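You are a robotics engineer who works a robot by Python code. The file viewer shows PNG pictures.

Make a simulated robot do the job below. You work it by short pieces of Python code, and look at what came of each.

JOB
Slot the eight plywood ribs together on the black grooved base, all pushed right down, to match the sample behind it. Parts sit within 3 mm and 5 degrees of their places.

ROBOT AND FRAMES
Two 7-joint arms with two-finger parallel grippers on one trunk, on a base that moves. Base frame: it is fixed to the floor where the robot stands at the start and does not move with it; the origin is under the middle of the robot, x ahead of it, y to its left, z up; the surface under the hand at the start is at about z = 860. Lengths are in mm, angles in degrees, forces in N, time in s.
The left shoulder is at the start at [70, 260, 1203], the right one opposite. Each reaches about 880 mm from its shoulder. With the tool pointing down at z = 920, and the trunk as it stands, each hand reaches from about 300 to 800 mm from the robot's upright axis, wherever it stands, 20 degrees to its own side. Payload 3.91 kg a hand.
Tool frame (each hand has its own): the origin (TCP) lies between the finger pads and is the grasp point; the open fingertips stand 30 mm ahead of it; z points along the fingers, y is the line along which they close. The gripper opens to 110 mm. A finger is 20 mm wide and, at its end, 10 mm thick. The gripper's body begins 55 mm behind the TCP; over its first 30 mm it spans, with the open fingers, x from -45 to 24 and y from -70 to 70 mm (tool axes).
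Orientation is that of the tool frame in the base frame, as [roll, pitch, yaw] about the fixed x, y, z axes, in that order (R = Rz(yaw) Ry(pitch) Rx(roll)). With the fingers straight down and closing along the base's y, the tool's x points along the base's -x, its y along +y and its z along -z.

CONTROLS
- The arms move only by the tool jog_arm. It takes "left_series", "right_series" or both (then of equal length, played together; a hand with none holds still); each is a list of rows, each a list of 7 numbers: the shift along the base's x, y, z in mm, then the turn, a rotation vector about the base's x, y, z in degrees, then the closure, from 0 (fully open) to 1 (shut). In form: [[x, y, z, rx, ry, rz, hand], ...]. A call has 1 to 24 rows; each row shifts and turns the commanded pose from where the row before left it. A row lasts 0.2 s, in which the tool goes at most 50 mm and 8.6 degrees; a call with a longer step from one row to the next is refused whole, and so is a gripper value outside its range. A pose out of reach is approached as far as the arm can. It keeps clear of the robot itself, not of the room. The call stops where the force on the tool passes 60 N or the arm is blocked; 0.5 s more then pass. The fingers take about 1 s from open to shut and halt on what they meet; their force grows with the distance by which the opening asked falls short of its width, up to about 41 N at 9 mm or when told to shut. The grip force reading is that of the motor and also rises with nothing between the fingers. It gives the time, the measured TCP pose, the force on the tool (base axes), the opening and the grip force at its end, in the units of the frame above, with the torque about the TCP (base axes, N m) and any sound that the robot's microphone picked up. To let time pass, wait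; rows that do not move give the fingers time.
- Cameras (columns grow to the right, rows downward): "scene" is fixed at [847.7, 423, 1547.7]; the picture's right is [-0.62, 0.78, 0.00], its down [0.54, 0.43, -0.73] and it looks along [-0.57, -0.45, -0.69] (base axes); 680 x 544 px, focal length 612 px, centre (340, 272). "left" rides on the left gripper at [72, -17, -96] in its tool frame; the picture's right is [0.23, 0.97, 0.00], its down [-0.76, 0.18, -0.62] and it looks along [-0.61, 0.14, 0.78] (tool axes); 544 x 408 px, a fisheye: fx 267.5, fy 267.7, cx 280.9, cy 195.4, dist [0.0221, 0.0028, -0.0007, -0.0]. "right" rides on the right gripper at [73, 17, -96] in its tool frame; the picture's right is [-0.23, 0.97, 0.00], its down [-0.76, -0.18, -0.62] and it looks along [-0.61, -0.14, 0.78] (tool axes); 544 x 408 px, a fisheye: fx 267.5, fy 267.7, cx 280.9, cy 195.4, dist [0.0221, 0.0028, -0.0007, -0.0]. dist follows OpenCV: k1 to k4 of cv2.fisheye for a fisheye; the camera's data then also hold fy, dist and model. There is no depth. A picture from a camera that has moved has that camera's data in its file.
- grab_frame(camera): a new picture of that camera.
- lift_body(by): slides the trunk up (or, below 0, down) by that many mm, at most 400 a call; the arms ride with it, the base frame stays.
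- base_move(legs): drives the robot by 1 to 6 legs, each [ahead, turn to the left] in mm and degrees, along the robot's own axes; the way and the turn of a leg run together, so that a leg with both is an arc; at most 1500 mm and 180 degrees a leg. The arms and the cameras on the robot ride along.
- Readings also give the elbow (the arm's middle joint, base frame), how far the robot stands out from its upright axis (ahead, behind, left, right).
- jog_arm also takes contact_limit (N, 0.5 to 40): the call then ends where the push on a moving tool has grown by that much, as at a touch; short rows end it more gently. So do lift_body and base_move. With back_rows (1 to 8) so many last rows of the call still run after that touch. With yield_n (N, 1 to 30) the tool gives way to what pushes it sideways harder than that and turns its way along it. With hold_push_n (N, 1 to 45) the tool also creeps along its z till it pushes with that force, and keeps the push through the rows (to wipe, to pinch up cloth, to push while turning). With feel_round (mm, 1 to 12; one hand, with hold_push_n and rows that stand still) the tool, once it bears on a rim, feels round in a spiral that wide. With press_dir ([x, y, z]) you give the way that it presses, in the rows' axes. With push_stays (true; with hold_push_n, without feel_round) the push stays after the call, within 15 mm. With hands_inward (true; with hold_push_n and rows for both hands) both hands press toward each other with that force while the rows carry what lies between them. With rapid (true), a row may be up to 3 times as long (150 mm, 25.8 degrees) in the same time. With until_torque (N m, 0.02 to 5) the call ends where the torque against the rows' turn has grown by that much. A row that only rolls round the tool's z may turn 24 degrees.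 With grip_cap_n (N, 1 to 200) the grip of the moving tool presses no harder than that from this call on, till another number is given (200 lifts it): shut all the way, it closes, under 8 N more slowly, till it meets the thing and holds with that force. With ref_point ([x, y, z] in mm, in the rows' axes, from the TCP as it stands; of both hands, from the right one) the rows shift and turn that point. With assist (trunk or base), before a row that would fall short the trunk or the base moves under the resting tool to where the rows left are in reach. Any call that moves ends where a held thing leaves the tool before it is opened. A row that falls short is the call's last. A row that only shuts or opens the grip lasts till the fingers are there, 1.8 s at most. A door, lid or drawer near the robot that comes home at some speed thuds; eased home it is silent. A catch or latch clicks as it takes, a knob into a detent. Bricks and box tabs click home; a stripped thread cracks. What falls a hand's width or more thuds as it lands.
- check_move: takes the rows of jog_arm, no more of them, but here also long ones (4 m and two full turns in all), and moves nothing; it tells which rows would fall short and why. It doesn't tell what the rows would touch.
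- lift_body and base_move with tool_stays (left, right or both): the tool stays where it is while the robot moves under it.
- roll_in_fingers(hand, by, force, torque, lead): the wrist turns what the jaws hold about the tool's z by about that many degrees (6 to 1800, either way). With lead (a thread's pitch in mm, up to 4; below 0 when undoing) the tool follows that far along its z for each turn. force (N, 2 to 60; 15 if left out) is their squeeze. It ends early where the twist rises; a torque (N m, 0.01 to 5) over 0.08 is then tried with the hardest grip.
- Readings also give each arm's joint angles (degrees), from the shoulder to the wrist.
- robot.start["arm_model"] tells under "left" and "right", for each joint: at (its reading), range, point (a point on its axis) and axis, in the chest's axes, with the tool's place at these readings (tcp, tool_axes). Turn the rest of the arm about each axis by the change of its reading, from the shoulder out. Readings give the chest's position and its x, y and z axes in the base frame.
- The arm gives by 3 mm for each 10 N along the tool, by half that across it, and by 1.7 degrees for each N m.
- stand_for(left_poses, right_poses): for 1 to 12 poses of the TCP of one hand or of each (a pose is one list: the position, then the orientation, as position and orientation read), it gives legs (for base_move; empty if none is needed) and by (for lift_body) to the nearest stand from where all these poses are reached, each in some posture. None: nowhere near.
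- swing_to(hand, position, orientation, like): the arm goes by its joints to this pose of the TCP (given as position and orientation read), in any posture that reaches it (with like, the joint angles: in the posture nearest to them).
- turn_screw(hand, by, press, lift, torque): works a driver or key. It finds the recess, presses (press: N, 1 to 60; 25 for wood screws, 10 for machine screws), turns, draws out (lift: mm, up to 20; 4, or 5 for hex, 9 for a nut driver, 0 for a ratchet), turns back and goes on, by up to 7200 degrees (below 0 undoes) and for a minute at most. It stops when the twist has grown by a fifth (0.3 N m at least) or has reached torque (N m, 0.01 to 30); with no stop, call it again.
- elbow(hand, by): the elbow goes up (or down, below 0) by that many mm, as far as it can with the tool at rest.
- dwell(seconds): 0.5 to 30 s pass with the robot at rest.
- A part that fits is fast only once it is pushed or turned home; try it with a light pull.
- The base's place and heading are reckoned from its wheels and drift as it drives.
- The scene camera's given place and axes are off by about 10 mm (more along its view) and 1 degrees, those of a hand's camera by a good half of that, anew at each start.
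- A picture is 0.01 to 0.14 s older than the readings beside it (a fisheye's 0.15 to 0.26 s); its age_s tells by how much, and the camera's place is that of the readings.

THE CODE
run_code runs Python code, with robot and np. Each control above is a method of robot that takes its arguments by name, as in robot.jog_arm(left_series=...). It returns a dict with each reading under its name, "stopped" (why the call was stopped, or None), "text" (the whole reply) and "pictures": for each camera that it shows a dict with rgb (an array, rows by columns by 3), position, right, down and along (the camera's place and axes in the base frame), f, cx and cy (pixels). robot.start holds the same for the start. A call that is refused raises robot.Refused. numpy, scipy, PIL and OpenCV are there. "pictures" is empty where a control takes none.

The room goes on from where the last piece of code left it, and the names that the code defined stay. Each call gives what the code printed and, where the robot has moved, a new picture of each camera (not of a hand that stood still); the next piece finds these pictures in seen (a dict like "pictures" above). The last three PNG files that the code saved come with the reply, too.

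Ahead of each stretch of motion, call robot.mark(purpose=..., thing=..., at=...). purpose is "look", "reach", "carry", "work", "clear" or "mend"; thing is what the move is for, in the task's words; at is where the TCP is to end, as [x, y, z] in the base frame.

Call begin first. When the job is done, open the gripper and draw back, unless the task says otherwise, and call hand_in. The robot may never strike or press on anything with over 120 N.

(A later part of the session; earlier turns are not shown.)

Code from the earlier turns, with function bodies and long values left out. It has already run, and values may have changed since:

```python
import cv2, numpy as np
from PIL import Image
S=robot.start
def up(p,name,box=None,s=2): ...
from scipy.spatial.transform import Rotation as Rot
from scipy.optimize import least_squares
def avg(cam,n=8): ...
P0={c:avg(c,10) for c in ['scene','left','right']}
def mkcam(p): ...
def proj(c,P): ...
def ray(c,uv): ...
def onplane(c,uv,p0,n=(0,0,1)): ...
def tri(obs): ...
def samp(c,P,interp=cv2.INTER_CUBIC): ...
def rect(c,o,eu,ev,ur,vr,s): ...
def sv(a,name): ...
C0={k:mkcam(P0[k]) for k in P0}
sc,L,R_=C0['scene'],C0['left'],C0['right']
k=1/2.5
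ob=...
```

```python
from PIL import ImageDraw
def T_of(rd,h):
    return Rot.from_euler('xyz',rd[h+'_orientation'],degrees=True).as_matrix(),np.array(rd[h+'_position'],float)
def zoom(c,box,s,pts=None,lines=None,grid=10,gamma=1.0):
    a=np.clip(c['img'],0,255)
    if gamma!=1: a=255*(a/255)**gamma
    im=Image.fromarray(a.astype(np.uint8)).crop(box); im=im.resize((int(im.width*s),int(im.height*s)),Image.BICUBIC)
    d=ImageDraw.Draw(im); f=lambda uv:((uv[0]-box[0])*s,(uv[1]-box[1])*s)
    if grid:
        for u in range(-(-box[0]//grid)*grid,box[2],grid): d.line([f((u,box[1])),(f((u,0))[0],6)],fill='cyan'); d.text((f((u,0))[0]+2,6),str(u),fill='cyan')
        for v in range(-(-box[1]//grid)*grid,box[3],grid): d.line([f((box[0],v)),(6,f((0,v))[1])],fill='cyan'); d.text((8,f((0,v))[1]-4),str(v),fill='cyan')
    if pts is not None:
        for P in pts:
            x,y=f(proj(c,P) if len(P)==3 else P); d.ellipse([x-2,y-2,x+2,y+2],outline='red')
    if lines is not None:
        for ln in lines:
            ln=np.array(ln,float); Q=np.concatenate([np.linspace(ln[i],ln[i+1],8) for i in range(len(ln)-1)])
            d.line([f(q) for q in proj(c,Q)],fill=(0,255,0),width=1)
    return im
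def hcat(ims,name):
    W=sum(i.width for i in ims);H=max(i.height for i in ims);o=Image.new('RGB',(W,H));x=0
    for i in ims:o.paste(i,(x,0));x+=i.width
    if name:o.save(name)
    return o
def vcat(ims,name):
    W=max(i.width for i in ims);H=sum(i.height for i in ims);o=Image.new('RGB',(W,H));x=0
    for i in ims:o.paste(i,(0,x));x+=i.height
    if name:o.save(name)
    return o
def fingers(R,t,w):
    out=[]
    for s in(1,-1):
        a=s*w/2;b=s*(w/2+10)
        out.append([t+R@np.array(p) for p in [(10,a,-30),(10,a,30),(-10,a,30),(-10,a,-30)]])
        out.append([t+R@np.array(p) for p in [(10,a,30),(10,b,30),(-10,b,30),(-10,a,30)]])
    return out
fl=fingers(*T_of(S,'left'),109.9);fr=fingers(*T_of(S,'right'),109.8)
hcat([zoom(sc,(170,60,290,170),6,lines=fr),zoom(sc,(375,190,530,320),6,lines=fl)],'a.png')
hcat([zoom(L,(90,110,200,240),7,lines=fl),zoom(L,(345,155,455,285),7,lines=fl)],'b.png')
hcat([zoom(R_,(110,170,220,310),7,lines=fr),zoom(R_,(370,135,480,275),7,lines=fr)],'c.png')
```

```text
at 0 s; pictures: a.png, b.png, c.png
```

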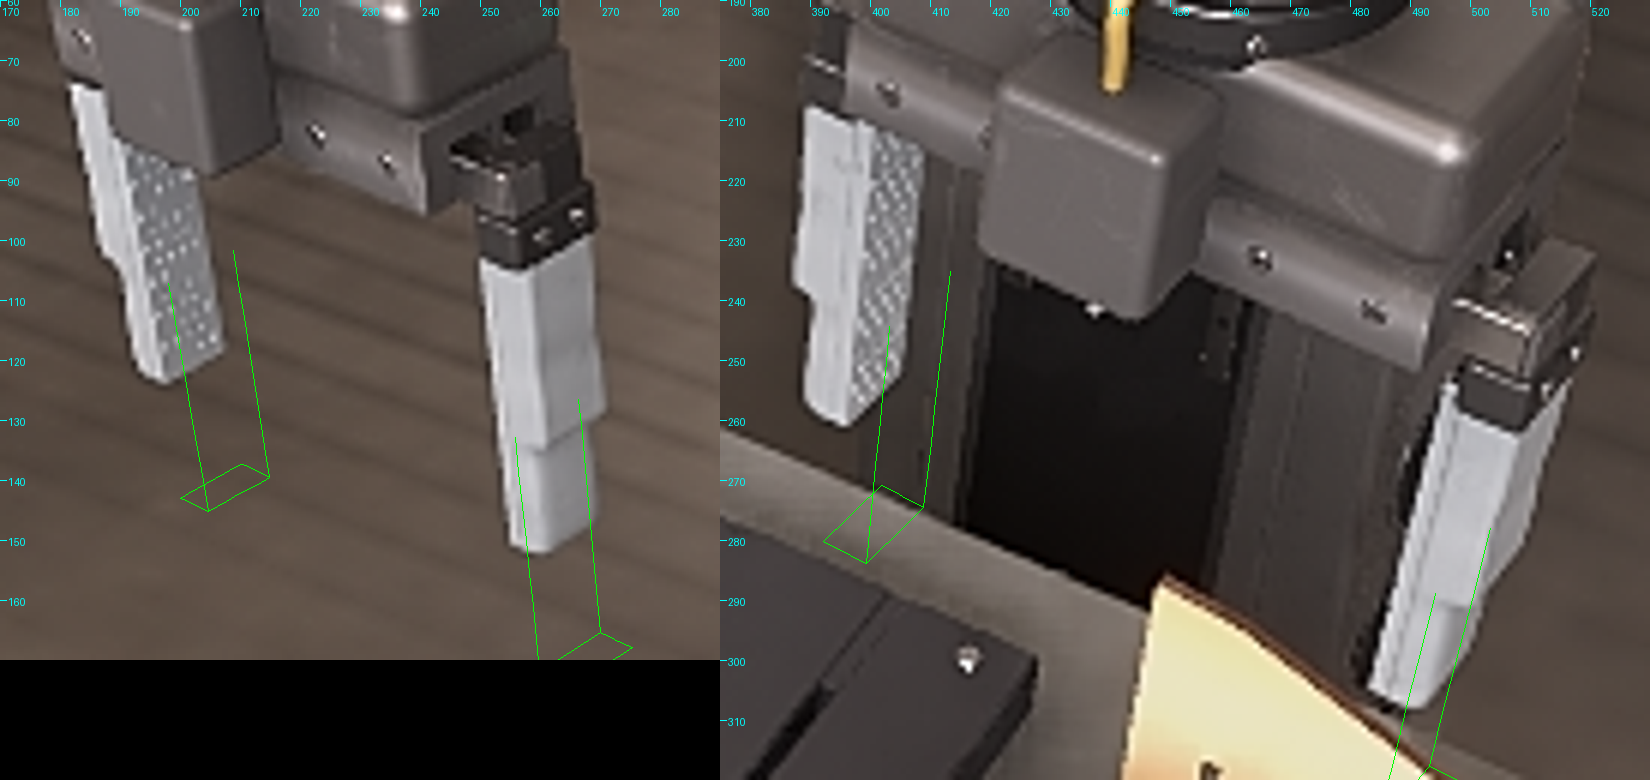

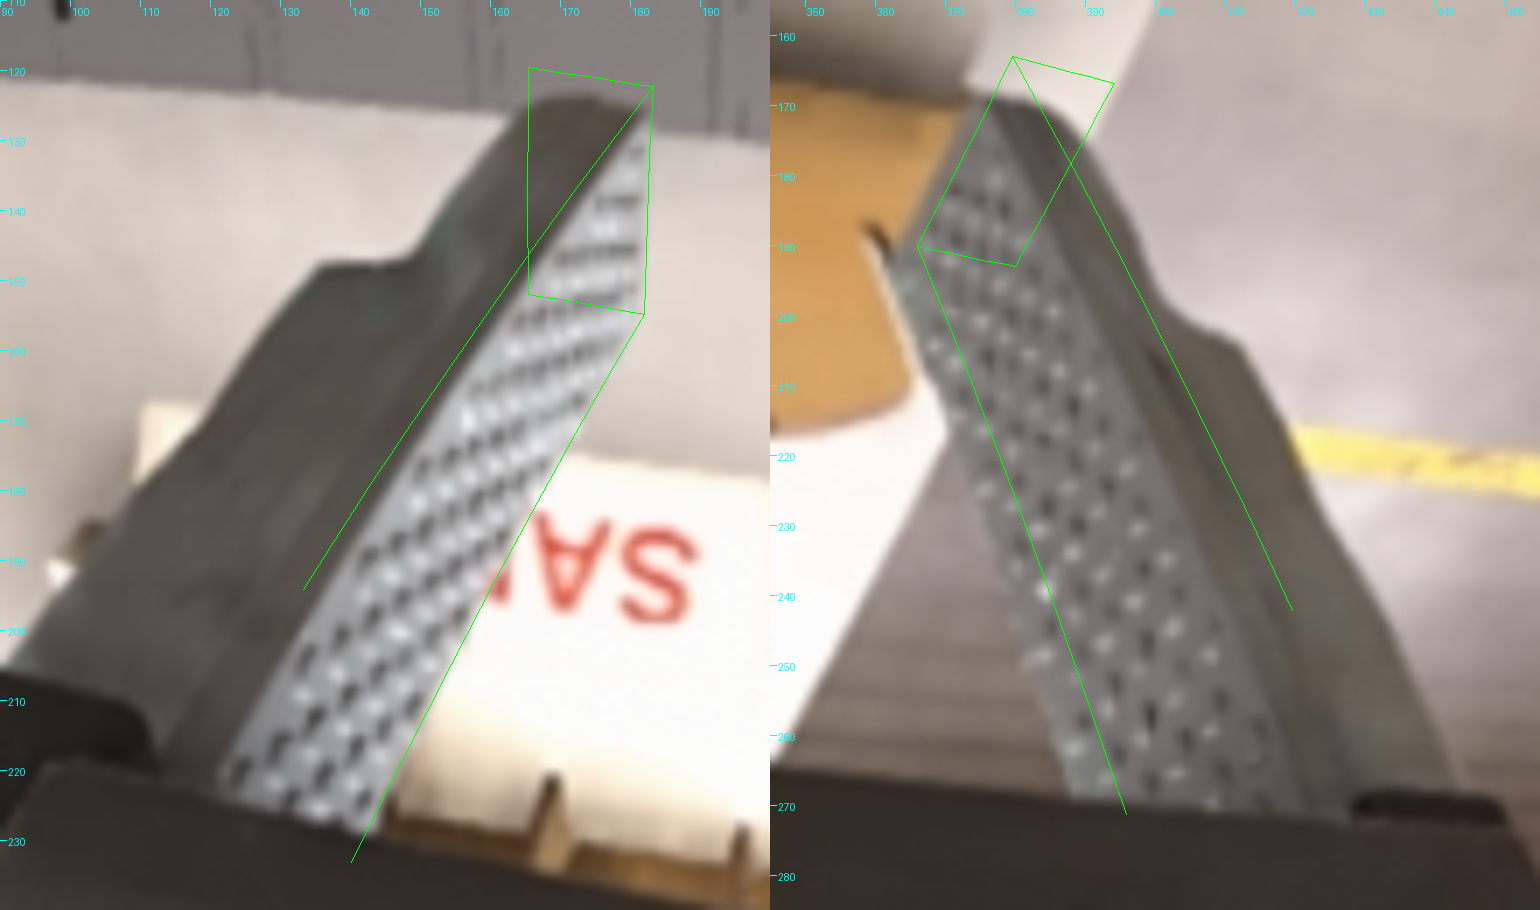

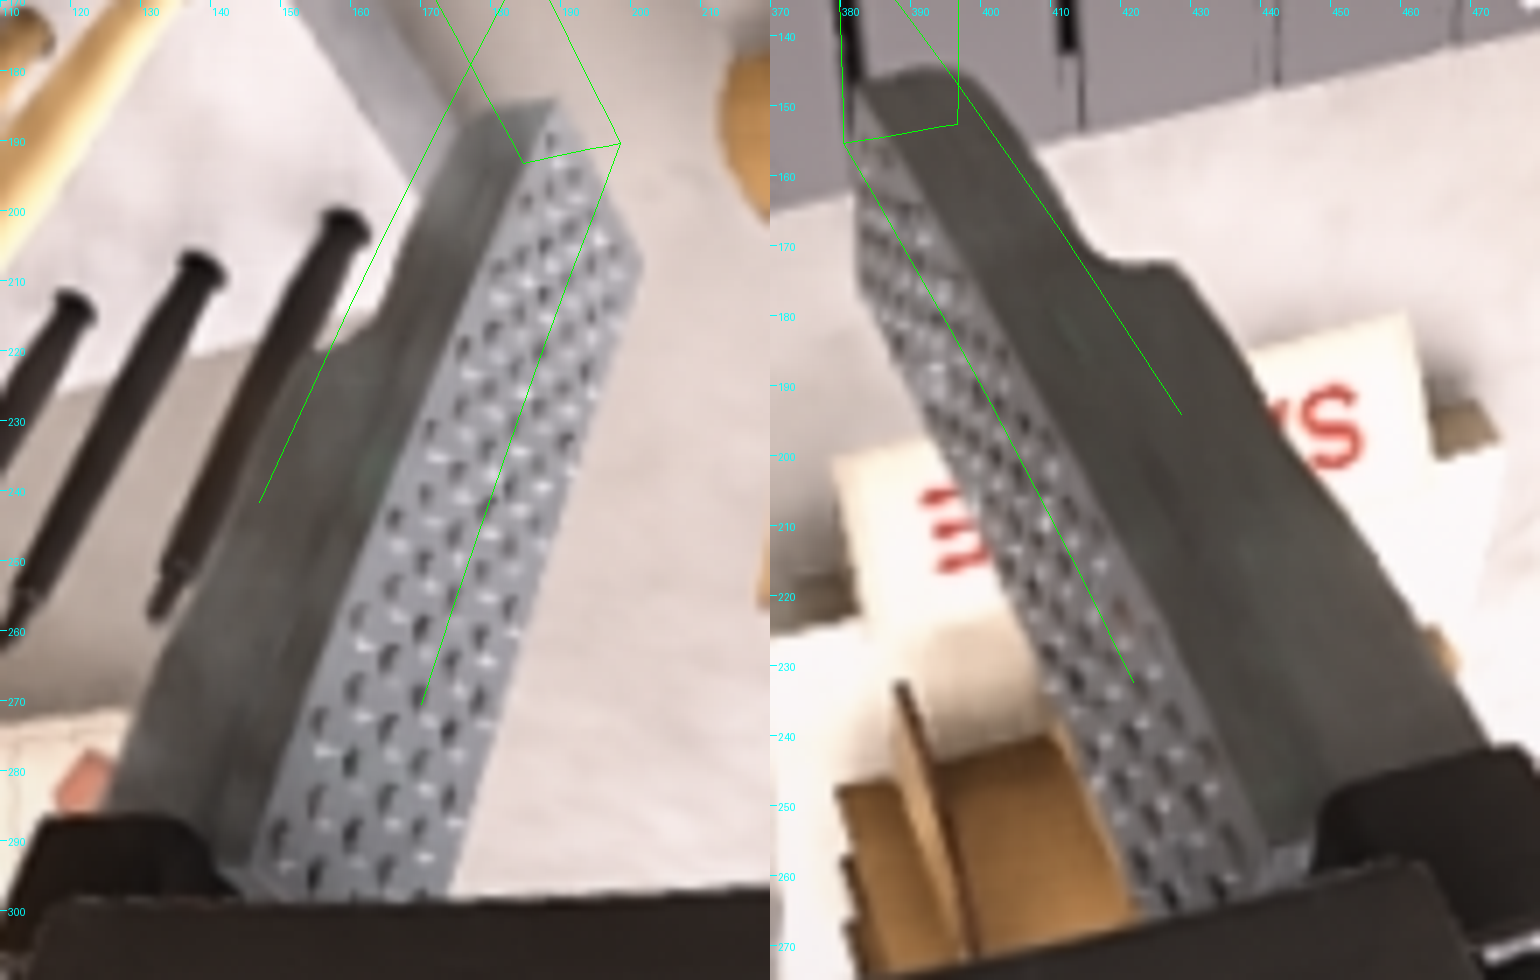

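```python
def Rz(a):
    a=np.radians(a);return np.array([[np.cos(a),-np.sin(a),0],[np.sin(a),np.cos(a),0],[0,0,1]])
def Rv(v): return Rot.from_rotvec(np.radians(v)).as_matrix()
# nominal mounts (camera in tool frame)
MN={}
for h in('left','right'):
    Rt,tt=T_of(S,h);c=C0[h];MN[h]=(Rt.T@c['R'],Rt.T@(c['t']-tt));print(h,MN[h][1],'\n',np.round(MN[h][0].T,4).tolist())
PAR={};PRI={}
def par(n,v,s):
    PAR[n]=np.array(v,float).ravel();PRI[n]=(PAR[n].copy(),np.broadcast_to(np.array(s,float),PAR[n].shape).copy())
par('scene',[0]*6,[12,12,12,1,1,1]);par('left',[0]*6,[6,6,6,.7,.7,.7]);par('right',[0]*6,[6,6,6,.7,.7,.7])
VIEW={}
def addview(n,kind,c,s=(.3,.3,.3,.08,.08,.08)):
    VIEW[n]=(kind,c)
    if kind!='scene': par('v_'+n,[0]*6,s)
def toolpose(n,p=None):
    p=p or PAR;kind,c=VIEW[n];Rm,tm=MN[kind];Rt=c['R']@Rm.T;tt=c['t']-Rt@tm
    e=p.get('v_'+n,np.zeros(6));return Rv(e[3:])@Rt,tt+e[:3]
def cam(n,p=None):
    p=p or PAR;kind,c=VIEW[n];c=dict(c);e=p[kind]
    if kind=='scene': c['R']=c['R']@Rv(e[3:]);c['t']=c['t']+e[:3]
    else:
        Rt,tt=toolpose(n,p);Rm,tm=MN[kind];c['R']=Rt@Rm@Rv(e[3:]);c['t']=tt+Rt@(tm+e[:3])
    return c
addview('s0','scene',sc);addview('l0','left',L);addview('r0','right',R_)
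OBS=[]  # (view,name,fn(p)->point or (p0,p1) line,uv,sigma)
def ob(v,name,fn,uv,s=.4): OBS.append((v,name,fn,np.array(uv,float),s))
def Z(box,s): return lambda u,v:(box[0]+u/s,box[1]+v/s)
def fr_(p,n,q): b=p[n];return b[:3]+Rz(b[3])@np.array(q,float)
par('base',[390,30,878,5],[50,50,10,10]);par('bdim',[105,105,95,95,45,15],[20,20,20,20,10,5]);par('glen',[90,80,75,70],20);par('goff',[0,0,0,0],3)
def bscrew(a,b): return lambda p:fr_(p,'base',(a*p['bdim'][2],b*p['bdim'][3],.5))
def bcorn(a,b,lo=0): return lambda p:fr_(p,'base',(a*p['bdim'][0],b*p['bdim'][1],-lo*p['bdim'][5]))
def gend(i,a): return lambda p:fr_(p,'base',(a*p['glen'][i]+p['goff'][i],(i-1.5)*p['bdim'][4],-.5))
z=Z((205,235),6)
for (a,b),uv in {(-1,-1):(615,97),(-1,1):(1268,389),(1,-1):(136,571),(1,1):(840,953)}.items(): ob('s0',f'bs{a}{b}',bscrew(a,b),z(*uv))
for (a,b),uv in {(-1,-1):(597,57),(-1,1):(1338,387),(1,-1):(68,574),(1,1):(876,1016)}.items(): ob('s0',f'bc{a}{b}',bcorn(a,b),z(*uv),.5)
for (a,b),uv in {(-1,1):(1334,430),(1,-1):(75,618),(1,1):(876,1062)}.items(): ob('s0',f'bl{a}{b}',bcorn(a,b,1),z(*uv),.6)
for (i,a),uv in {(0,-1):(682,140),(0,1):(233,602),(1,-1):(823,230),(1,1):(421,671),(2,-1):(970,322),(2,1):(615,741),(3,-1):(1124,420),(3,1):(817,813)}.items(): ob('s0',f'g{i}{a}',gend(i,a),z(*uv),.7)
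z=Z((310,0),6)
for (a,b),uv in {(-1,-1):(187,154),(-1,1):(1013,46),(1,-1):(346,964),(1,1):(1014,807)}.items(): ob('r0',f'bs{a}{b}',bscrew(a,b),z(*uv),.3)
for (i,a),uv in {(0,-1):(308,146),(1,-1):(540,144),(1,1):(615,856),(2,-1):(749,152),(2,1):(788,790),(3,-1):(938,169),(3,1):(946,727)}.items(): ob('r0',f'g{i}{a}',gend(i,a),z(*uv),.6)
for (a,b),uv in {(1,1):(1050,826),(1,-1):(300,1003),(-1,-1):(107,120)}.items(): ob('r0',f'bc{a}{b}',bcorn(a,b),z(*uv),.6)
z=Z((0,0),6)
for (a,b),uv in {(1,-1):(515,691),(1,1):(1269,754)}.items(): ob('l0',f'bs{a}{b}',bscrew(a,b),z(*uv),.3)
for (i,a),uv in {(0,1):(594,677),(1,1):(764,657),(2,1):(954,637),(3,1):(1167,623)}.items(): ob('l0',f'g{i}{a}',gend(i,a),z(*uv),.6)
for (a,b),uv in {(1,1):(1335,797),(1,-1):(482,722)}.items(): ob('l0',f'bc{a}{b}',bcorn(a,b),z(*uv),.6)
# fingers
par('fing',[10,30,0,10],[.7,.7,.4,2]);par('rail',[24,-60,30,50],[5,10,20,20])
def tp(v,f): 
    def g(p):
        Rt,tt=toolpose(v,p);return tt+np.array(f(p),float)@Rt.T
    return g
def tipc(v,a,b,w=109.9): return tp(v,lambda p:(a*p['fing'][0],b*(w/2+p['fing'][2]),p['fing'][1]))
def tipl(v,a,b,w=109.9): return tp(v,lambda p:[(a*p['fing'][0],b*(w/2+p['fing'][2]),p['fing'][1]),(a*p['fing'][3],b*(w/2+p['fing'][2]),-35)])
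for v,d in {'l0':{(1,-1):(182.3,126.0),(-1,-1):(181.8,156),(1,1):(375.0,168.6),(-1,1):(362,193)},'r0':{(1,-1):(189.6,183.9),(-1,-1):(202,208),(1,1):(382.3,146.2),(-1,1):(382.3,175.5)}}.items():
    for (a,b),uv in d.items(): ob(v,f'tip{a}{b}',tipc(v,a,b),uv,.7)
for v,d in {'l0':{(1,-1):(120.5,221),(-1,-1):(143.8,228),(1,1):(419.5,270),(-1,1):(387.8,269)},'r0':{(1,-1):(145.5,293),(-1,-1):(174,298),(1,1):(441,257),(-1,1):(422.6,266)}}.items():
    for (a,b),uv in d.items(): ob(v,f'tl{a}{b}',tipl(v,a,b),uv,.8)
for v,d in {'l0':[(284,624),(491,673),(979,731),(1111,735)],'r0':[(318,802),(451,808),(917,771),(1114,727)]}.items():
    for (s_,j),uv in zip([(-1,3),(-1,2),(1,2),(1,3)],d): ob(v,f'rail{s_}{j}',tp(v,lambda p,s_=s_,j=j:(p['rail'][0],s_*p['rail'][j],p['rail'][1])),np.array(uv)/2.5,.5)
ob('s0','rt1',tipc('r0',-1,-1),(197.8,124.2),.8);ob('s0','rt2',tipc('r0',1,-1),(207.8,118.3),.8)
ob('s0','rt3',tipc('r0',-1,1),(255,151),.8)
ob('s0','lt1',tipc('l0',-1,-1),(396,261.5),.8);ob('s0','lt2',tipc('l0',1,-1),(405.3,252.5),.8);ob('s0','lt3',tipc('l0',-1,1),(482.8,304.7),.8)
# racks
par('rackR',[400,-220,878,5],[50,50,10,10]);par('rackL',[370,260,878,5],[50,50,10,10]);par('rdim',[100,70,90,60,18],[20,20,20,20,5])
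def rscrew(n,a,b): return lambda p:fr_(p,n,(a*p['rdim'][2],b*p['rdim'][3],.5))
def rcorn(n,a,b,lo=0): return lambda p:fr_(p,n,(a*p['rdim'][0],b*p['rdim'][1],-lo*p['rdim'][4]))
z=Z((60,180),7)
for (a,b),uv in {(-1,1):(1438,396),(1,1):(717,1042),(1,-1):(250,772)}.items(): ob('s0',f'Rs{a}{b}',rscrew('rackR',a,b),z(*uv))
for (a,b,l),uv in {(-1,1,0):(1510,397),(1,1,0):(742,1106),(1,-1,0):(172,772),(1,1,1):(757,1162),(1,-1,1):(192,832)}.items(): ob('s0',f'Rc{a}{b}{l}',rcorn('rackR',a,b,l),z(*uv),.6)
ob('r0','Rs-11',rscrew('rackR',-1,1),(699/2.5,125/2.5),.5);ob('r0','Rs-1-1',rscrew('rackR',-1,-1),(448/2.5,217/2.5),.5)
ob('l0','Rc11',rcorn('rackR',1,1),(382/6,877/6),.7)
z=Z((350,270),5)
for (a,b),uv in {(1,-1):(145,911),(1,1):(682,1218)}.items(): ob('s0',f'Ls{a}{b}',rscrew('rackL',a,b),z(*uv))
for (a,b,l),uv in {(-1,1,0):(1095,495),(1,1,0):(722,1291),(1,-1,0):(71,914),(1,1,1):(713,1326),(1,-1,1):(71,955)}.items(): ob('s0',f'Lc{a}{b}{l}',rcorn('rackL',a,b,l),z(*uv),.6)
ob('l0','Ls-11',rscrew('rackL',-1,1),(1037/2.5,45/2.5),.5);ob('r0','Ls-1-1',rscrew('rackL',-1,-1),(310+1258/6,82/6),.5)
EXTRA=[lambda p:[(p['rackR'][2]-p['rackL'][2])/.1,(p['rackR'][2]-p['rdim'][4]-p['base'][2]+p['bdim'][5])/.1]]
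def resid(o,c,p):
    X=np.asarray(o[2](p))
    if X.ndim==1: return proj(c,X)-o[3]
    n=np.cross(X[0]-c['t'],X[1]-c['t']);n/=np.linalg.norm(n);return np.array([ray(c,o[3])@n*c['f']])
def solve(free=None,show=1.0,pr=True):
    ks=free or list(PAR);idx=np.cumsum([0]+[len(PAR[k]) for k in ks])
    def un(x):
        p=dict(PAR);p.update({k:x[idx[i]:idx[i+1]] for i,k in enumerate(ks)});return p
    used={o[0] for o in OBS}
    def F(x):
        p=un(x);cs={v:cam(v,p) for v in used}
        r=np.concatenate([resid(o,cs[o[0]],p)/o[4] for o in OBS]); r=np.sign(r)*np.sqrt(8*(np.sqrt(1+r*r/4)-1))
        return np.concatenate([r]+[(p[k]-PRI[k][0])/PRI[k][1] for k in ks]+[np.array(e(p)) for e in EXTRA])
    r=least_squares(F,np.concatenate([PAR[k] for k in ks]),method='lm',diff_step=None,max_nfev=6000,xtol=1e-6,ftol=1e-6)
    PAR.update(un(r.x));sd=np.sqrt(np.diag(np.linalg.pinv(r.jac.T@r.jac)))
    print('cost',r.cost,'n',len(r.fun)-len(r.x))
    if pr:
        for i,k in enumerate(ks): print(k,PAR[k],'+-',sd[idx[i]:idx[i+1]])
    for o in OBS:
        e=resid(o,cam(o[0]),PAR)
        if np.abs(e).max()>show: print(o[0],o[1],e)
solve()
```

```text
left [ 71.49 -17.48 -95.06] 
 [[0.2273, 0.9738, -0.0014], [-0.7613, 0.1768, -0.6239], [-0.6073, 0.1428, 0.7815]]
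right [ 72.9  16.4 -96.6] 
 [[-0.2275, 0.9738, 0.0006], [-0.7618, -0.1776, -0.623], [-0.6065, -0.1422, 0.7822]]
cost 39.3035963827409 n 176
scene [ 4.69 -3.49 -9.66 -1.36  0.74  0.56] +- [2.01 1.56 2.35 0.15 0.13 0.09]
left [ 3.53 -1.19 -2.94  0.01  0.83 -0.77] +- [0.5  0.31 0.88 0.16 0.12 0.08]
right [11.47  1.64  3.76 -0.08 -0.24 -0.36] +- [0.52 0.29 0.86 0.15 0.11 0.09]
v_l0 [ 0.09 -0.08  0.02  0.01 -0.01  0.04] +- [0.29 0.3  0.28 0.07 0.08 0.07]
v_r0 [-0.09  0.08  0.04  0.01  0.03  0.01] +- [0.29 0.3  0.28 0.07 0.08 0.08]
base [391.11  38.8  859.23   4.7 ] +- [0.61 0.43 1.12 0.11]
bdim [109.73 114.34  99.89  99.91  49.99  17.47] +- [0.38 0.36 0.28 0.25 0.23 0.67]
glen [95.58 87.76 79.84 71.76] +- [0.54 0.49 0.48 0.48]
goff [-0.4  -0.15 -0.25 -0.15] +- [0.51 0.47 0.47 0.48]
fing [ 9.62 29.71  0.42  9.51] +- [0.16 0.68 0.25 0.23]
rail [ 23.67 -63.88  24.96  45.47] +- [0.53 0.82 0.27 0.47]
rackR [ 441.02 -207.77  859.85    4.52] +- [0.72 0.87 1.2  0.17]
rackL [400.41 290.03 859.85   4.68] +- [0.77 0.72 1.2  0.14]
rdim [129.46  84.73 119.76  69.93  18.11] +- [0.46 0.38 0.38 0.3  0.68]
l0 tl11 [1.22]
at 0 s; pictures: none, as the robot has not moved
```

```python
def loc(p,n): return Rz(-p['base'][3])@(p[n][:3]-p['base'][:3])
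EXTRA.append(lambda p:list((loc(p,'rackR')-[30,-250,0])/[.2,.2,1])+list((loc(p,'rackL')-[30,250,0])/[.2,.2,1])+[(p['rackR'][3]-p['base'][3])/.03,(p['rackL'][3]-p['base'][3])/.03]+list((p['bdim'][2:5]-[100,100,50])/.05)+list((p['rdim'][2:4]-[120,70])/.1)+list(p['goff']/.1))
solve()
def B(q): return PAR['base'][:3]+np.asarray(q,float)@Rz(PAR['base'][3]).T
def Bi(P): return (np.asarray(P,float)-PAR['base'][:3])@Rz(PAR['base'][3])
def rectB(c,o,eu,ev,ur,vr,s,grid=10,lab='',gamma=1,full=False):
    Rb=Rz(PAR['base'][3]);a=rect(c,B(o),Rb@np.array(eu,float),Rb@np.array(ev,float),ur,vr,s)
    a=255*(np.clip(a,0,255)/255)**gamma
    im=Image.fromarray(a.astype(np.uint8));d=ImageDraw.Draw(im)
    if grid:
        U=range(-(-int(ur[0])//grid)*grid,int(ur[1]),grid);V=range(-(-int(vr[0])//grid)*grid,int(vr[1]),grid)
        for u in U:
            d.text(((u-ur[0])*s-5,0),str(u),fill='blue')
            for v in V:
                x,y=(u-ur[0])*s,(v-vr[0])*s;d.rectangle([x-1,y-1,x,y],fill='blue')
        for v in V: d.text((0,(v-vr[0])*s-5),str(v),fill='blue')
    d.text((30,14),lab,fill='red');return im
XR=[-75,-5,65,135]
for nm,yc,hv in(('a',-250,'r0'),('b',250,'l0')):
    vcat([hcat([rectB(cam('s0'),(x+2,yc,0),(0,1,0),(0,0,-1),(-110,110),(-100,15),4,lab=f'{x},{yc}'),rectB(cam(hv),(x-2,yc,0),(0,1,0),(0,0,-1),(-110,110),(-100,15),4)],None) for x in XR],nm+'.png')
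vcat([rectB(cam(v),(0,0,0),(0,1,0),(1,0,0),(-370,370),(-130,180),2,grid=50) for v in('s0','r0','l0')],'c.png')
```

```text
cost 41.17718467430576 n 193
scene [ 5.98 -3.43 -9.54 -1.32  0.79  0.52] +- [1.54 1.49 1.61 0.12 0.12 0.08]
left [ 3.53 -1.24 -3.2   0.06  0.86 -0.76] +- [0.48 0.29 0.84 0.16 0.11 0.08]
right [11.49  1.69  3.48 -0.03 -0.26 -0.38] +- [0.49 0.27 0.82 0.14 0.1  0.08]
v_l0 [ 0.09 -0.03  0.    0.02 -0.01  0.04] +- [0.29 0.28 0.28 0.07 0.08 0.07]
v_r0 [-0.1   0.03  0.06  0.    0.04  0.01] +- [0.29 0.28 0.28 0.07 0.08 0.08]
base [390.76  38.86 858.98   4.67] +- [0.56 0.41 0.9  0.09]
bdim [109.92 114.45 100.   100.    50.    17.51] +- [0.3  0.27 0.05 0.05 0.05 0.64]
glen [95.72 87.85 79.9  71.82] +- [0.51 0.45 0.45 0.45]
goff [-0.01 -0.   -0.01 -0.  ] +- [0.1 0.1 0.1 0.1]
fing [ 9.63 29.71  0.49  9.51] +- [0.16 0.68 0.23 0.23]
rail [ 23.62 -64.05  25.    45.56] +- [0.52 0.8  0.25 0.44]
rackR [ 441.   -207.86  859.53    4.67] +- [0.68 0.46 0.9  0.1 ]
rackL [400.26 290.44 859.52   4.67] +- [0.7  0.44 0.9  0.1 ]
rdim [129.64  84.77 119.99  70.    18.07] +- [0.34 0.29 0.09 0.09 0.64]
l0 tl11 [1.26]
at 0 s; pictures: a.png, b.png, c.png
```

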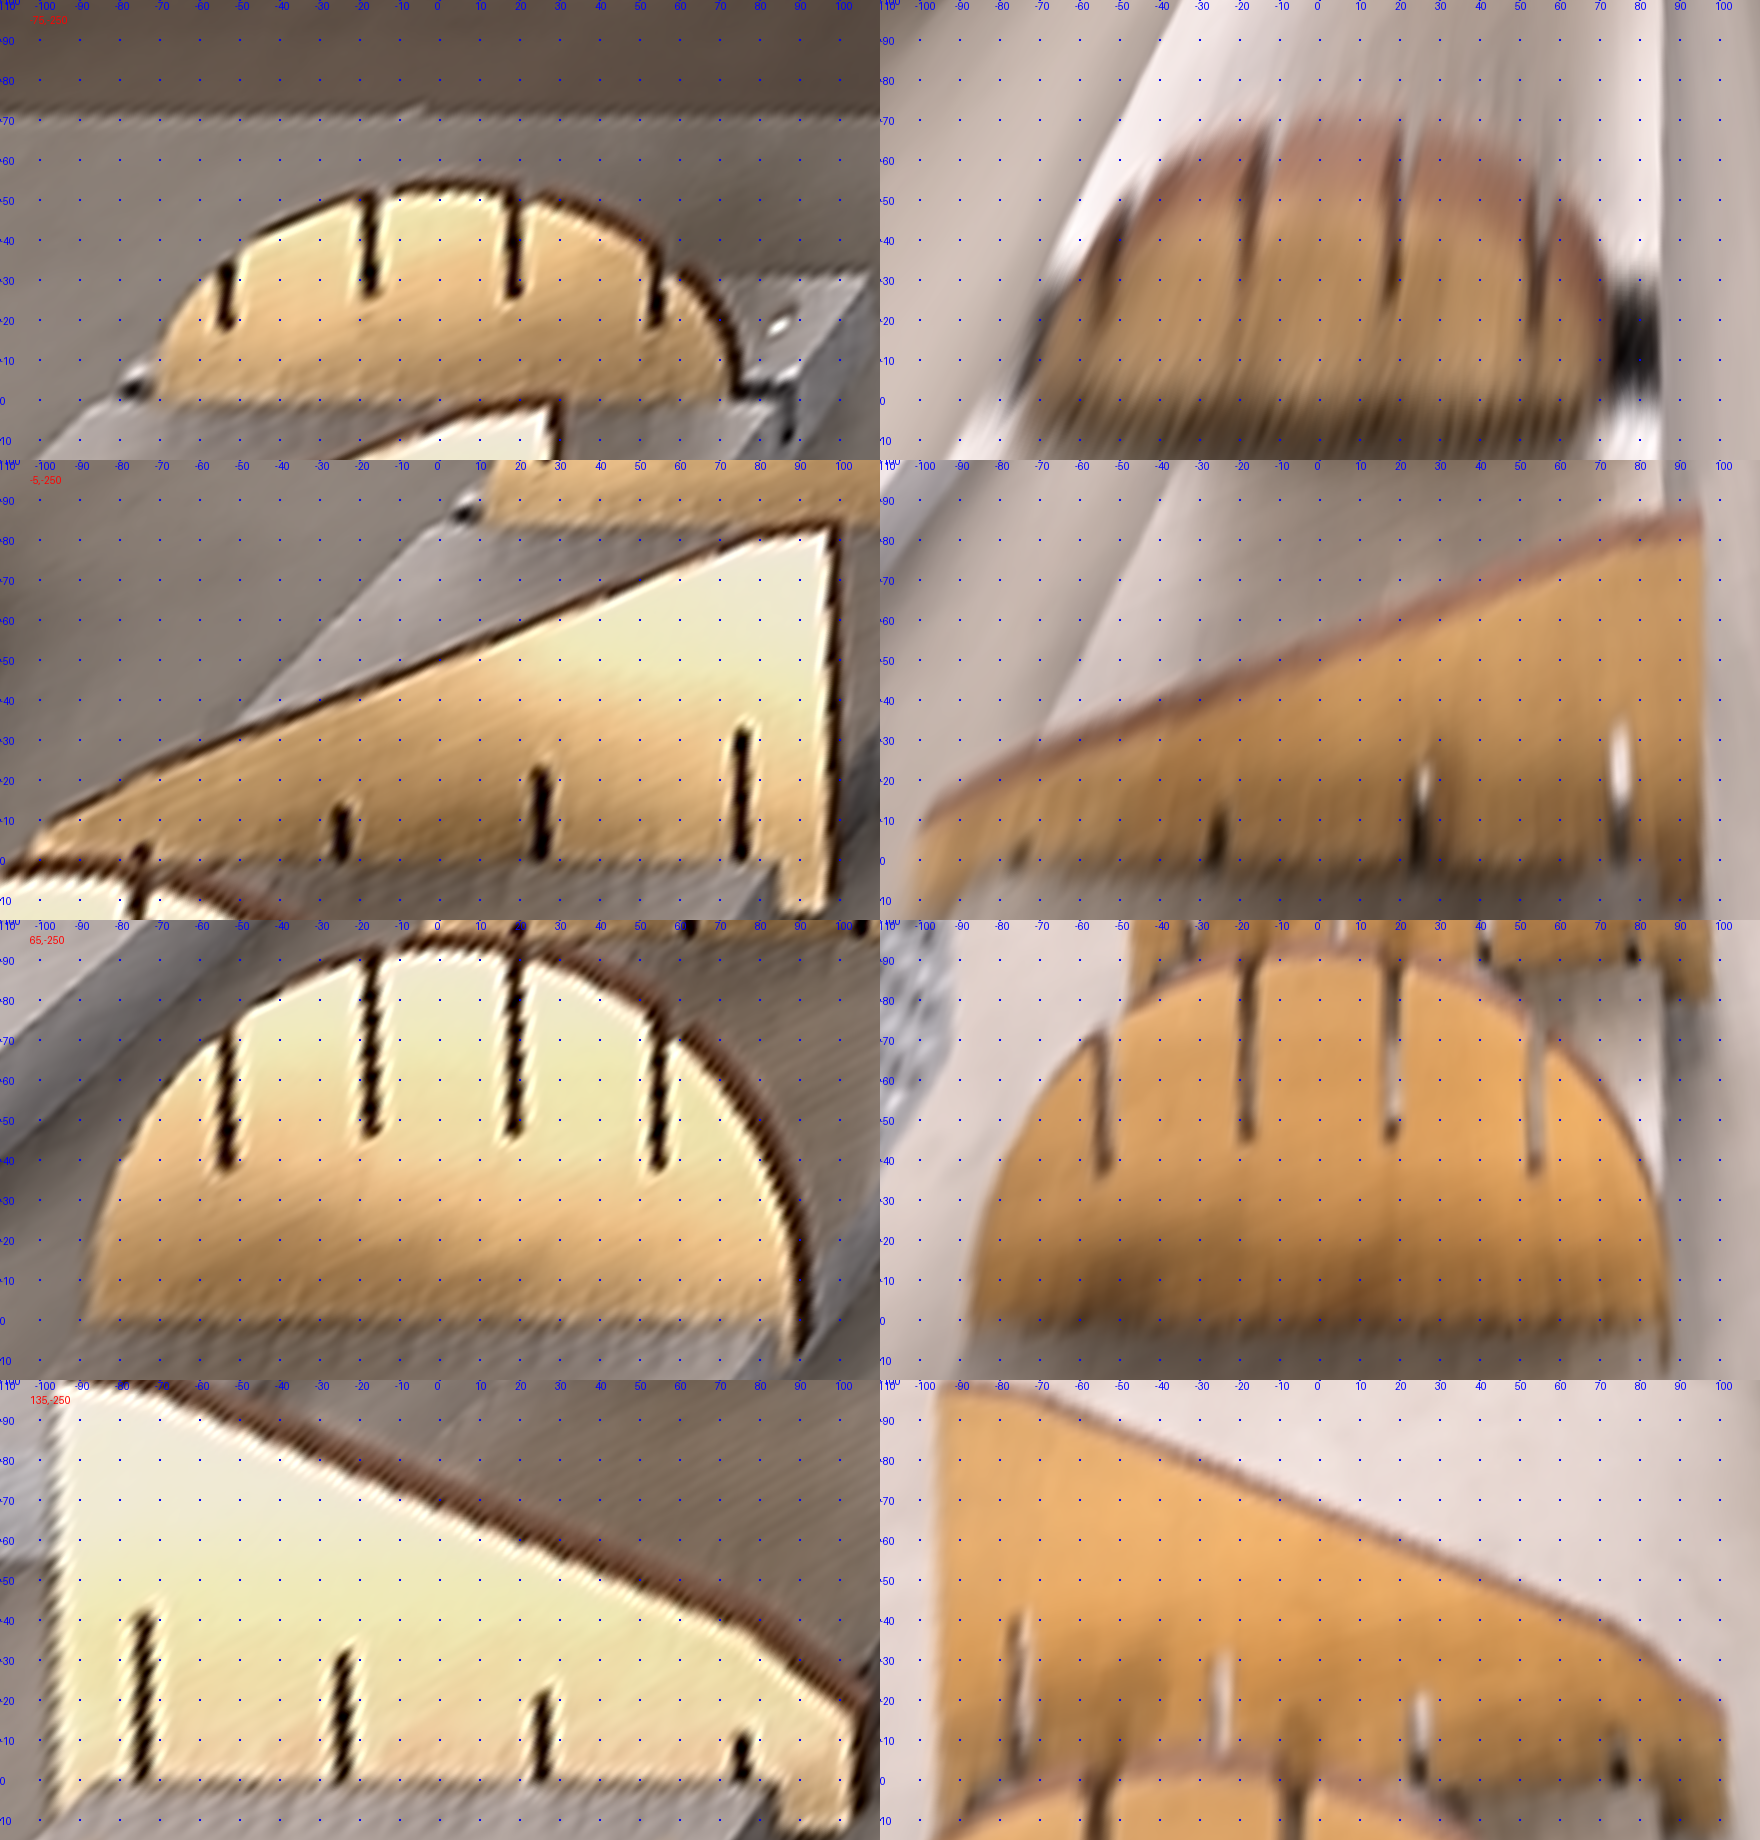

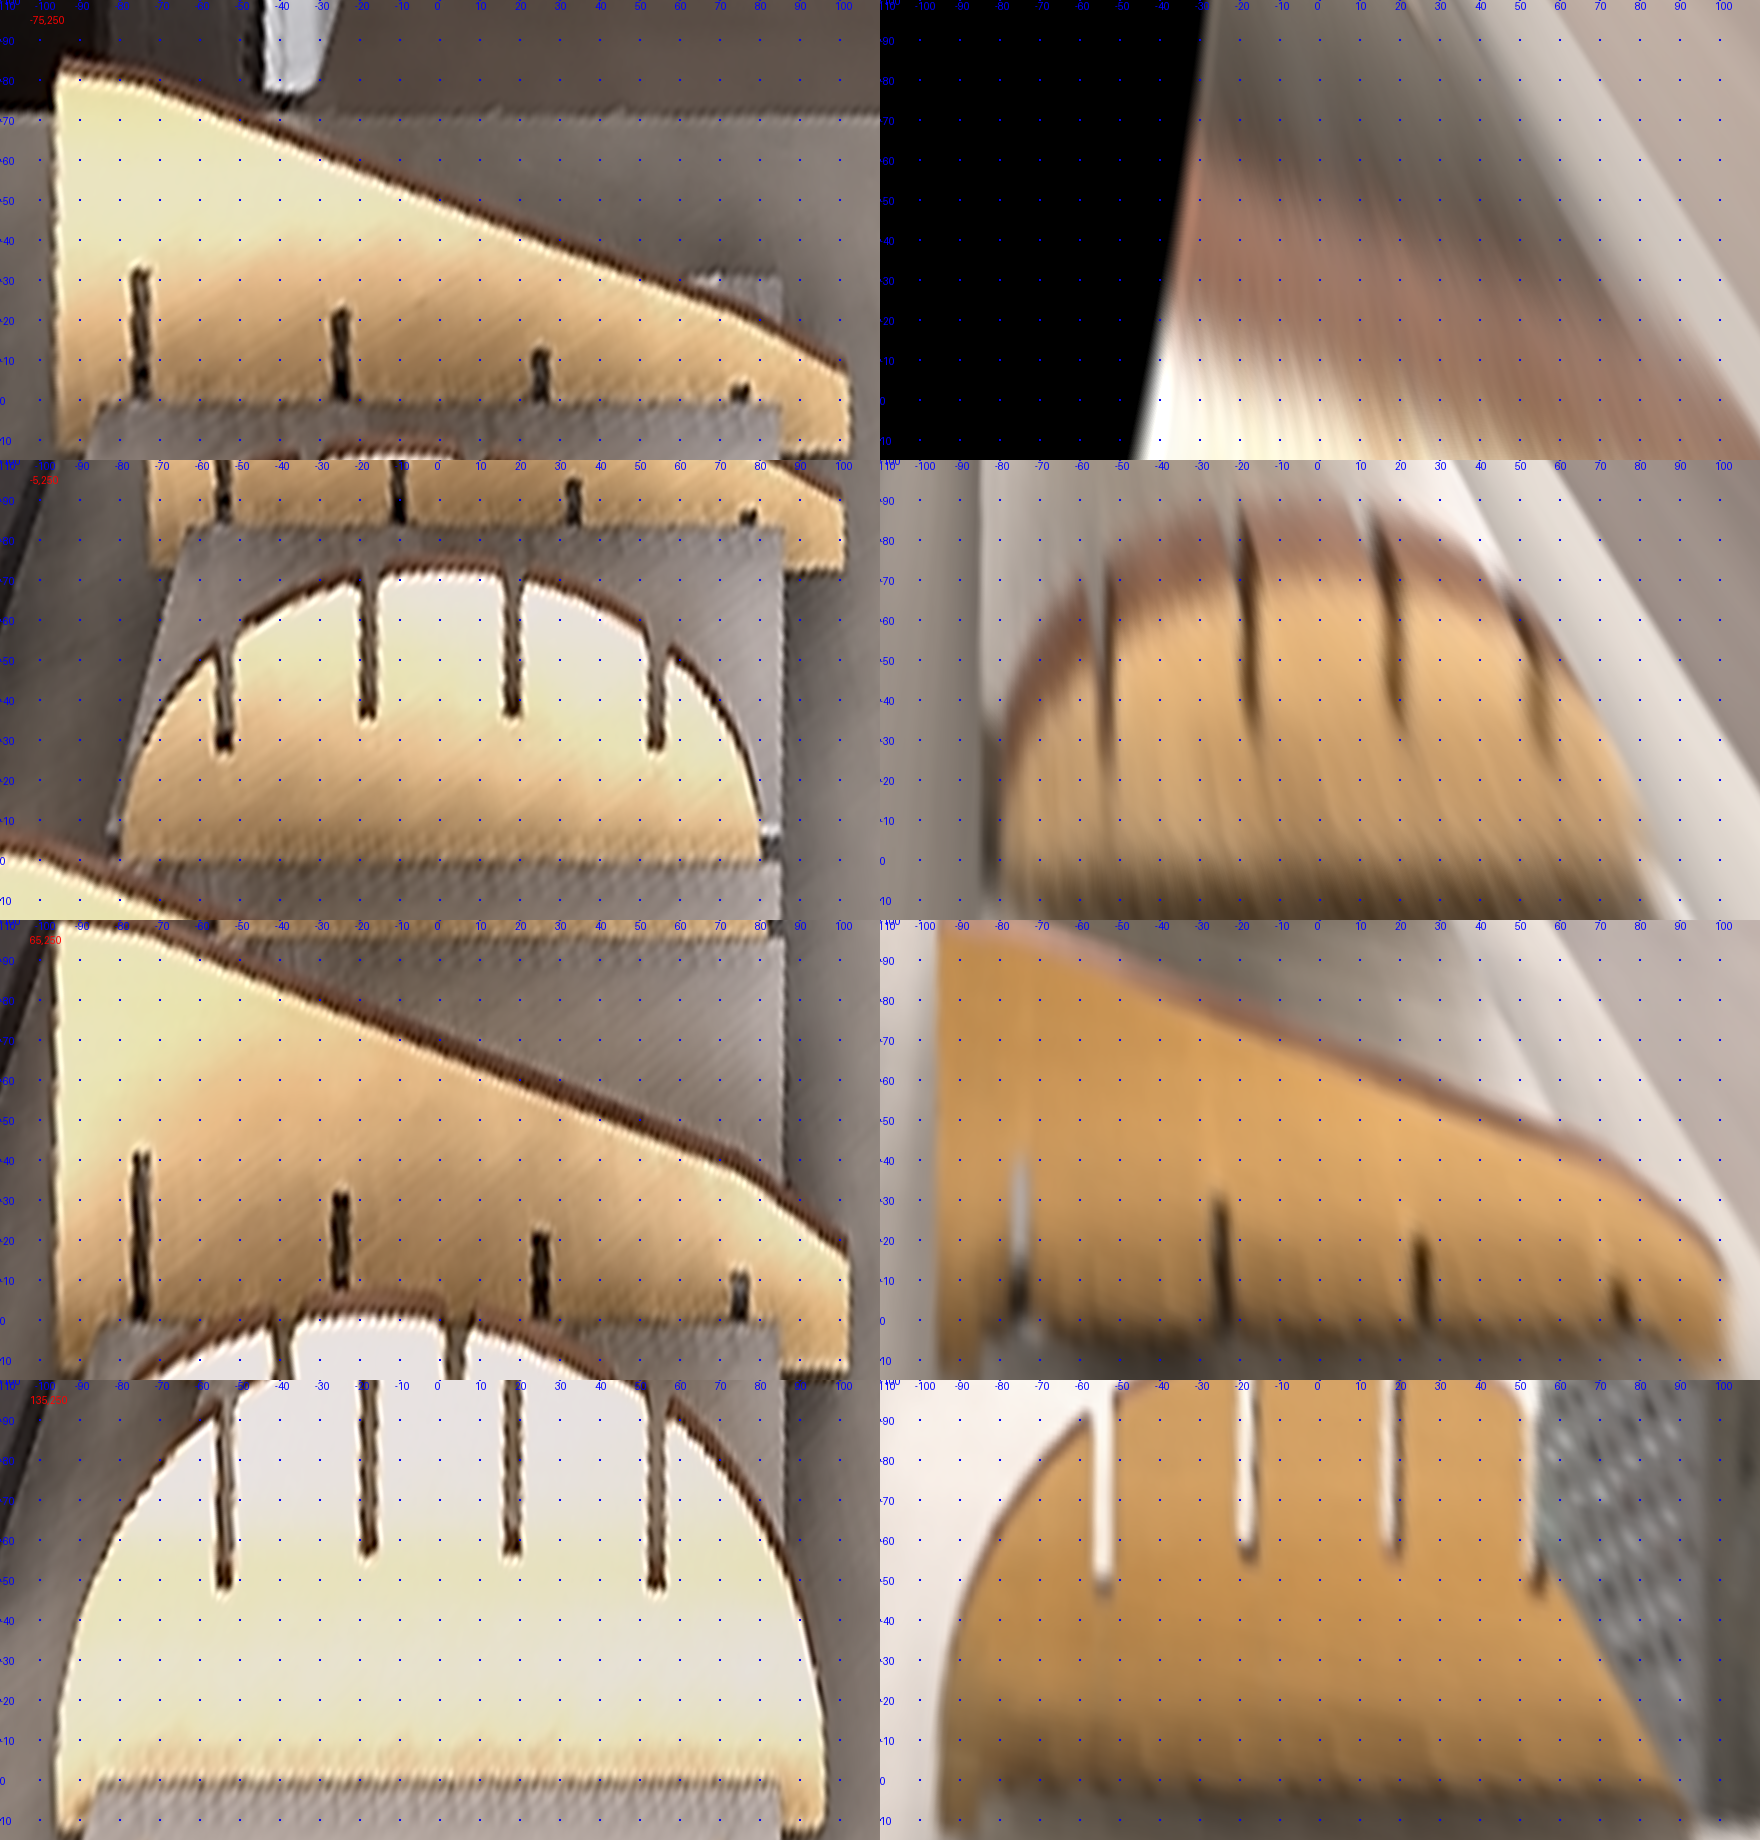

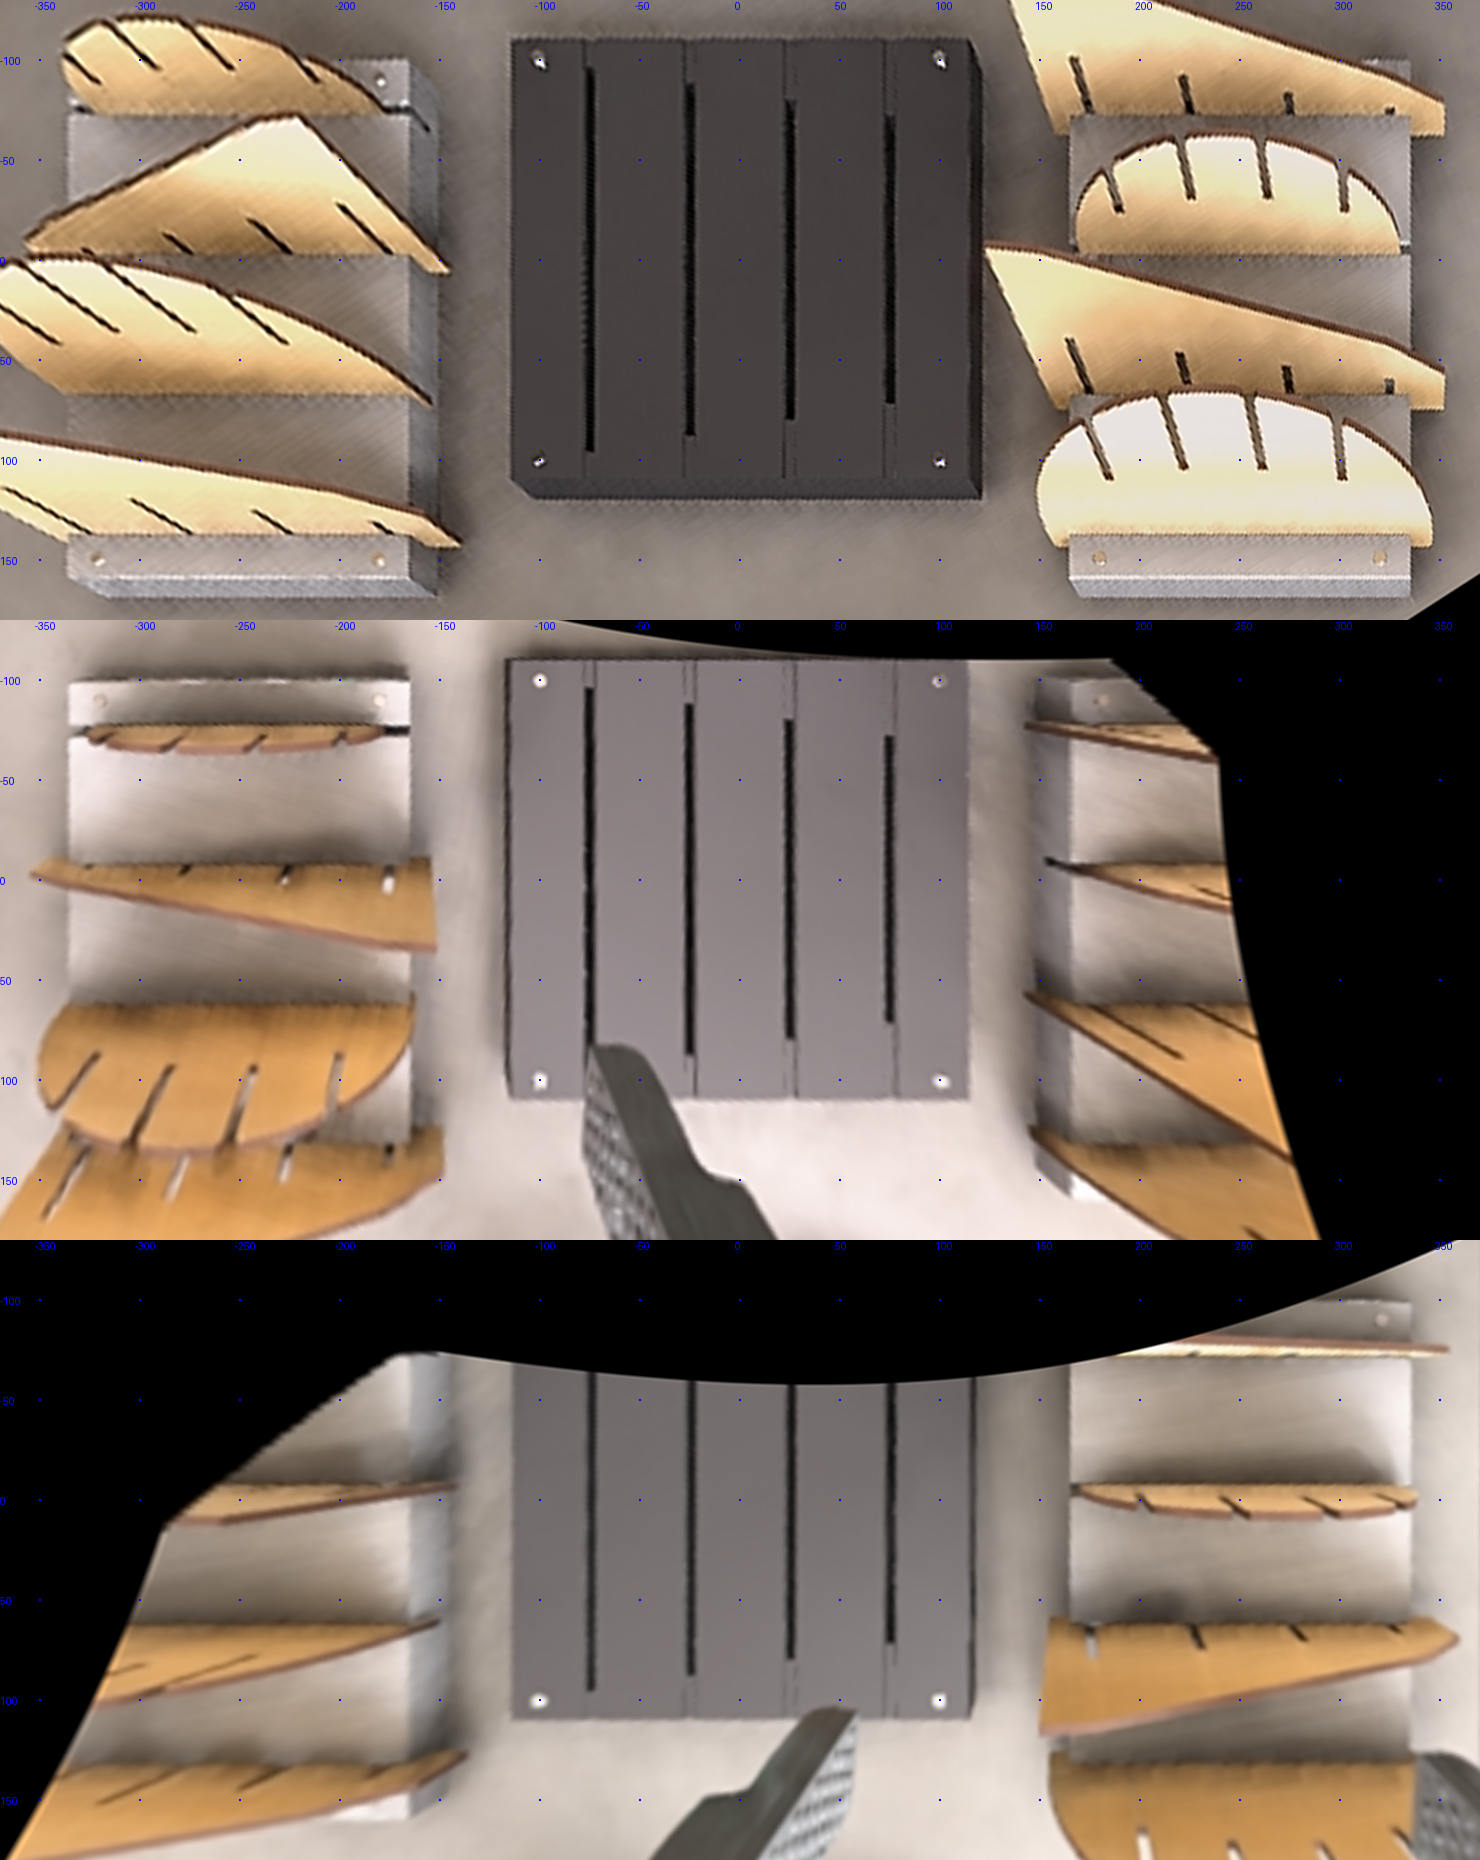

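```python
R0=np.diag([-1.,1,-1])
def Rpsi(psi): return Rz(psi)@R0
YB=PAR['base'][3]
def seq(h,wps):
    p=np.array(S[h+'_position']);a=0;rows=[]
    for q,b in wps:
        q=B(q);rows.append(list(q-p)+[0,0,b+YB-a,.75]);p=q;a=b+YB
    return [[float(x) for x in r] for r in rows]
sl=seq('left',[((135,250,160),90),((135,250,107),90),((135,250,235),90),((0,-75,200),0),((0,-75,107),0),((0,-75,190),0),((-5,250,170),90),((-5,250,67),90),((-5,250,190),90),((0,25,160),0),((0,25,67),0),((0,25,160),0),((65,250,160),90),((65,250,63),90),((65,250,200),90),((-18,0,200),90),((-18,0,75),90),((-18,0,180),90),((-75,250,150),90),((-75,250,50),90),((-75,250,190),90),((-54,0,190),90),((-54,0,60),90)])
sr=seq('right',[((65,-250,140),-90)]*23)
print(robot.check_move(left_series=sl,right_series=sr)['text'])
sr=seq('right',[((65,-250,140),-90),((65,-250,87),-90),((65,-250,220),-90),((0,-25,220),0),((0,-25,87),0),((0,-25,180),0),((-75,-250,150),-90),((-75,-250,47),-90),((-75,-250,190),-90),((0,75,190),0),((0,75,47),0),((0,75,170),0),((135,-250,160),-90),((135,-250,63),-90),((135,-250,200),-90),((18,0,200),-90),((18,0,75),-90),((18,0,180),-90),((-5,-250,150),-270),((-5,-250,50),-270),((-5,-250,190),-270),((54,0,190),-90),((54,0,60),-90)])
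sl=seq('left',[((65,250,160),90)]*23)
print(robot.check_move(left_series=sl,right_series=sr)['text'])
# sample crossings
z=Z((0,370),5);c=cam('s0')
cr={(-54,-75,92):(548,205),(-18,-75,109):(393,287),(18,-75,109):(252,418),(54,-75,92):(130,598),(-54,-25,73):(730,365),(-18,-25,89):(580,452),(18,-25,89):(446,590),(54,-25,73):(325,772),(-54,25,54):(915,525),(-18,25,70):(773,620),(18,25,70):(645,765),(-54,75,34):(1100,685),(-18,75,50):(972,792)}
for k_,uv in cr.items(): print(k_,Bi(onplane(c,z(*uv),PAR['base'][2]+k_[2]))-np.array(k_))
hcat([zoom(c,(360,420,400,460),14),zoom(c,(485,495,525,535),14),zoom(c,(515,445,555,485),14)],'a.png')
```

```text
left hand would fall short: row 19, 20, 21, 22 (row 19: joint 4 at its end (1 is at the shoulder); short by 124.0 mm and 0.0 degrees; another posture of the arm reaches the last pose; with assist the robot looks for a place from which the rows are in reach)
right hand would fall short: row 7, 8, 9, 10 (row 7: joint 3, 4 at its end (1 is at the shoulder); short by 31.0 mm and 11.0 degrees; another posture of the arm reaches the last pose; with assist the robot looks for a place from which the rows are in reach)
(-54, -75, 92) [368.41   0.29   0.  ]
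(-18, -75, 109) [369.19   0.27   0.  ]
(18, -75, 109) [369.19   0.26   0.  ]
(54, -75, 92) [369.33  -0.11   0.  ]
(-54, -25, 73) [369.27   1.51   0.  ]
(-18, -25, 89) [369.46  -0.41   0.  ]
(18, -25, 89) [369.31  -0.13   0.  ]
(54, -25, 73) [369.38  -0.42   0.  ]
(-54, 25, 54) [369.65   2.08   0.  ]
(-18, 25, 70) [369.67   0.01   0.  ]
(18, 25, 70) [369.42   0.34   0.  ]
(-54, 75, 34) [369.65   1.15   0.  ]
(-18, 75, 50) [369.52   0.49   0.  ]
at 0 s; pictures: scene, a.png
```

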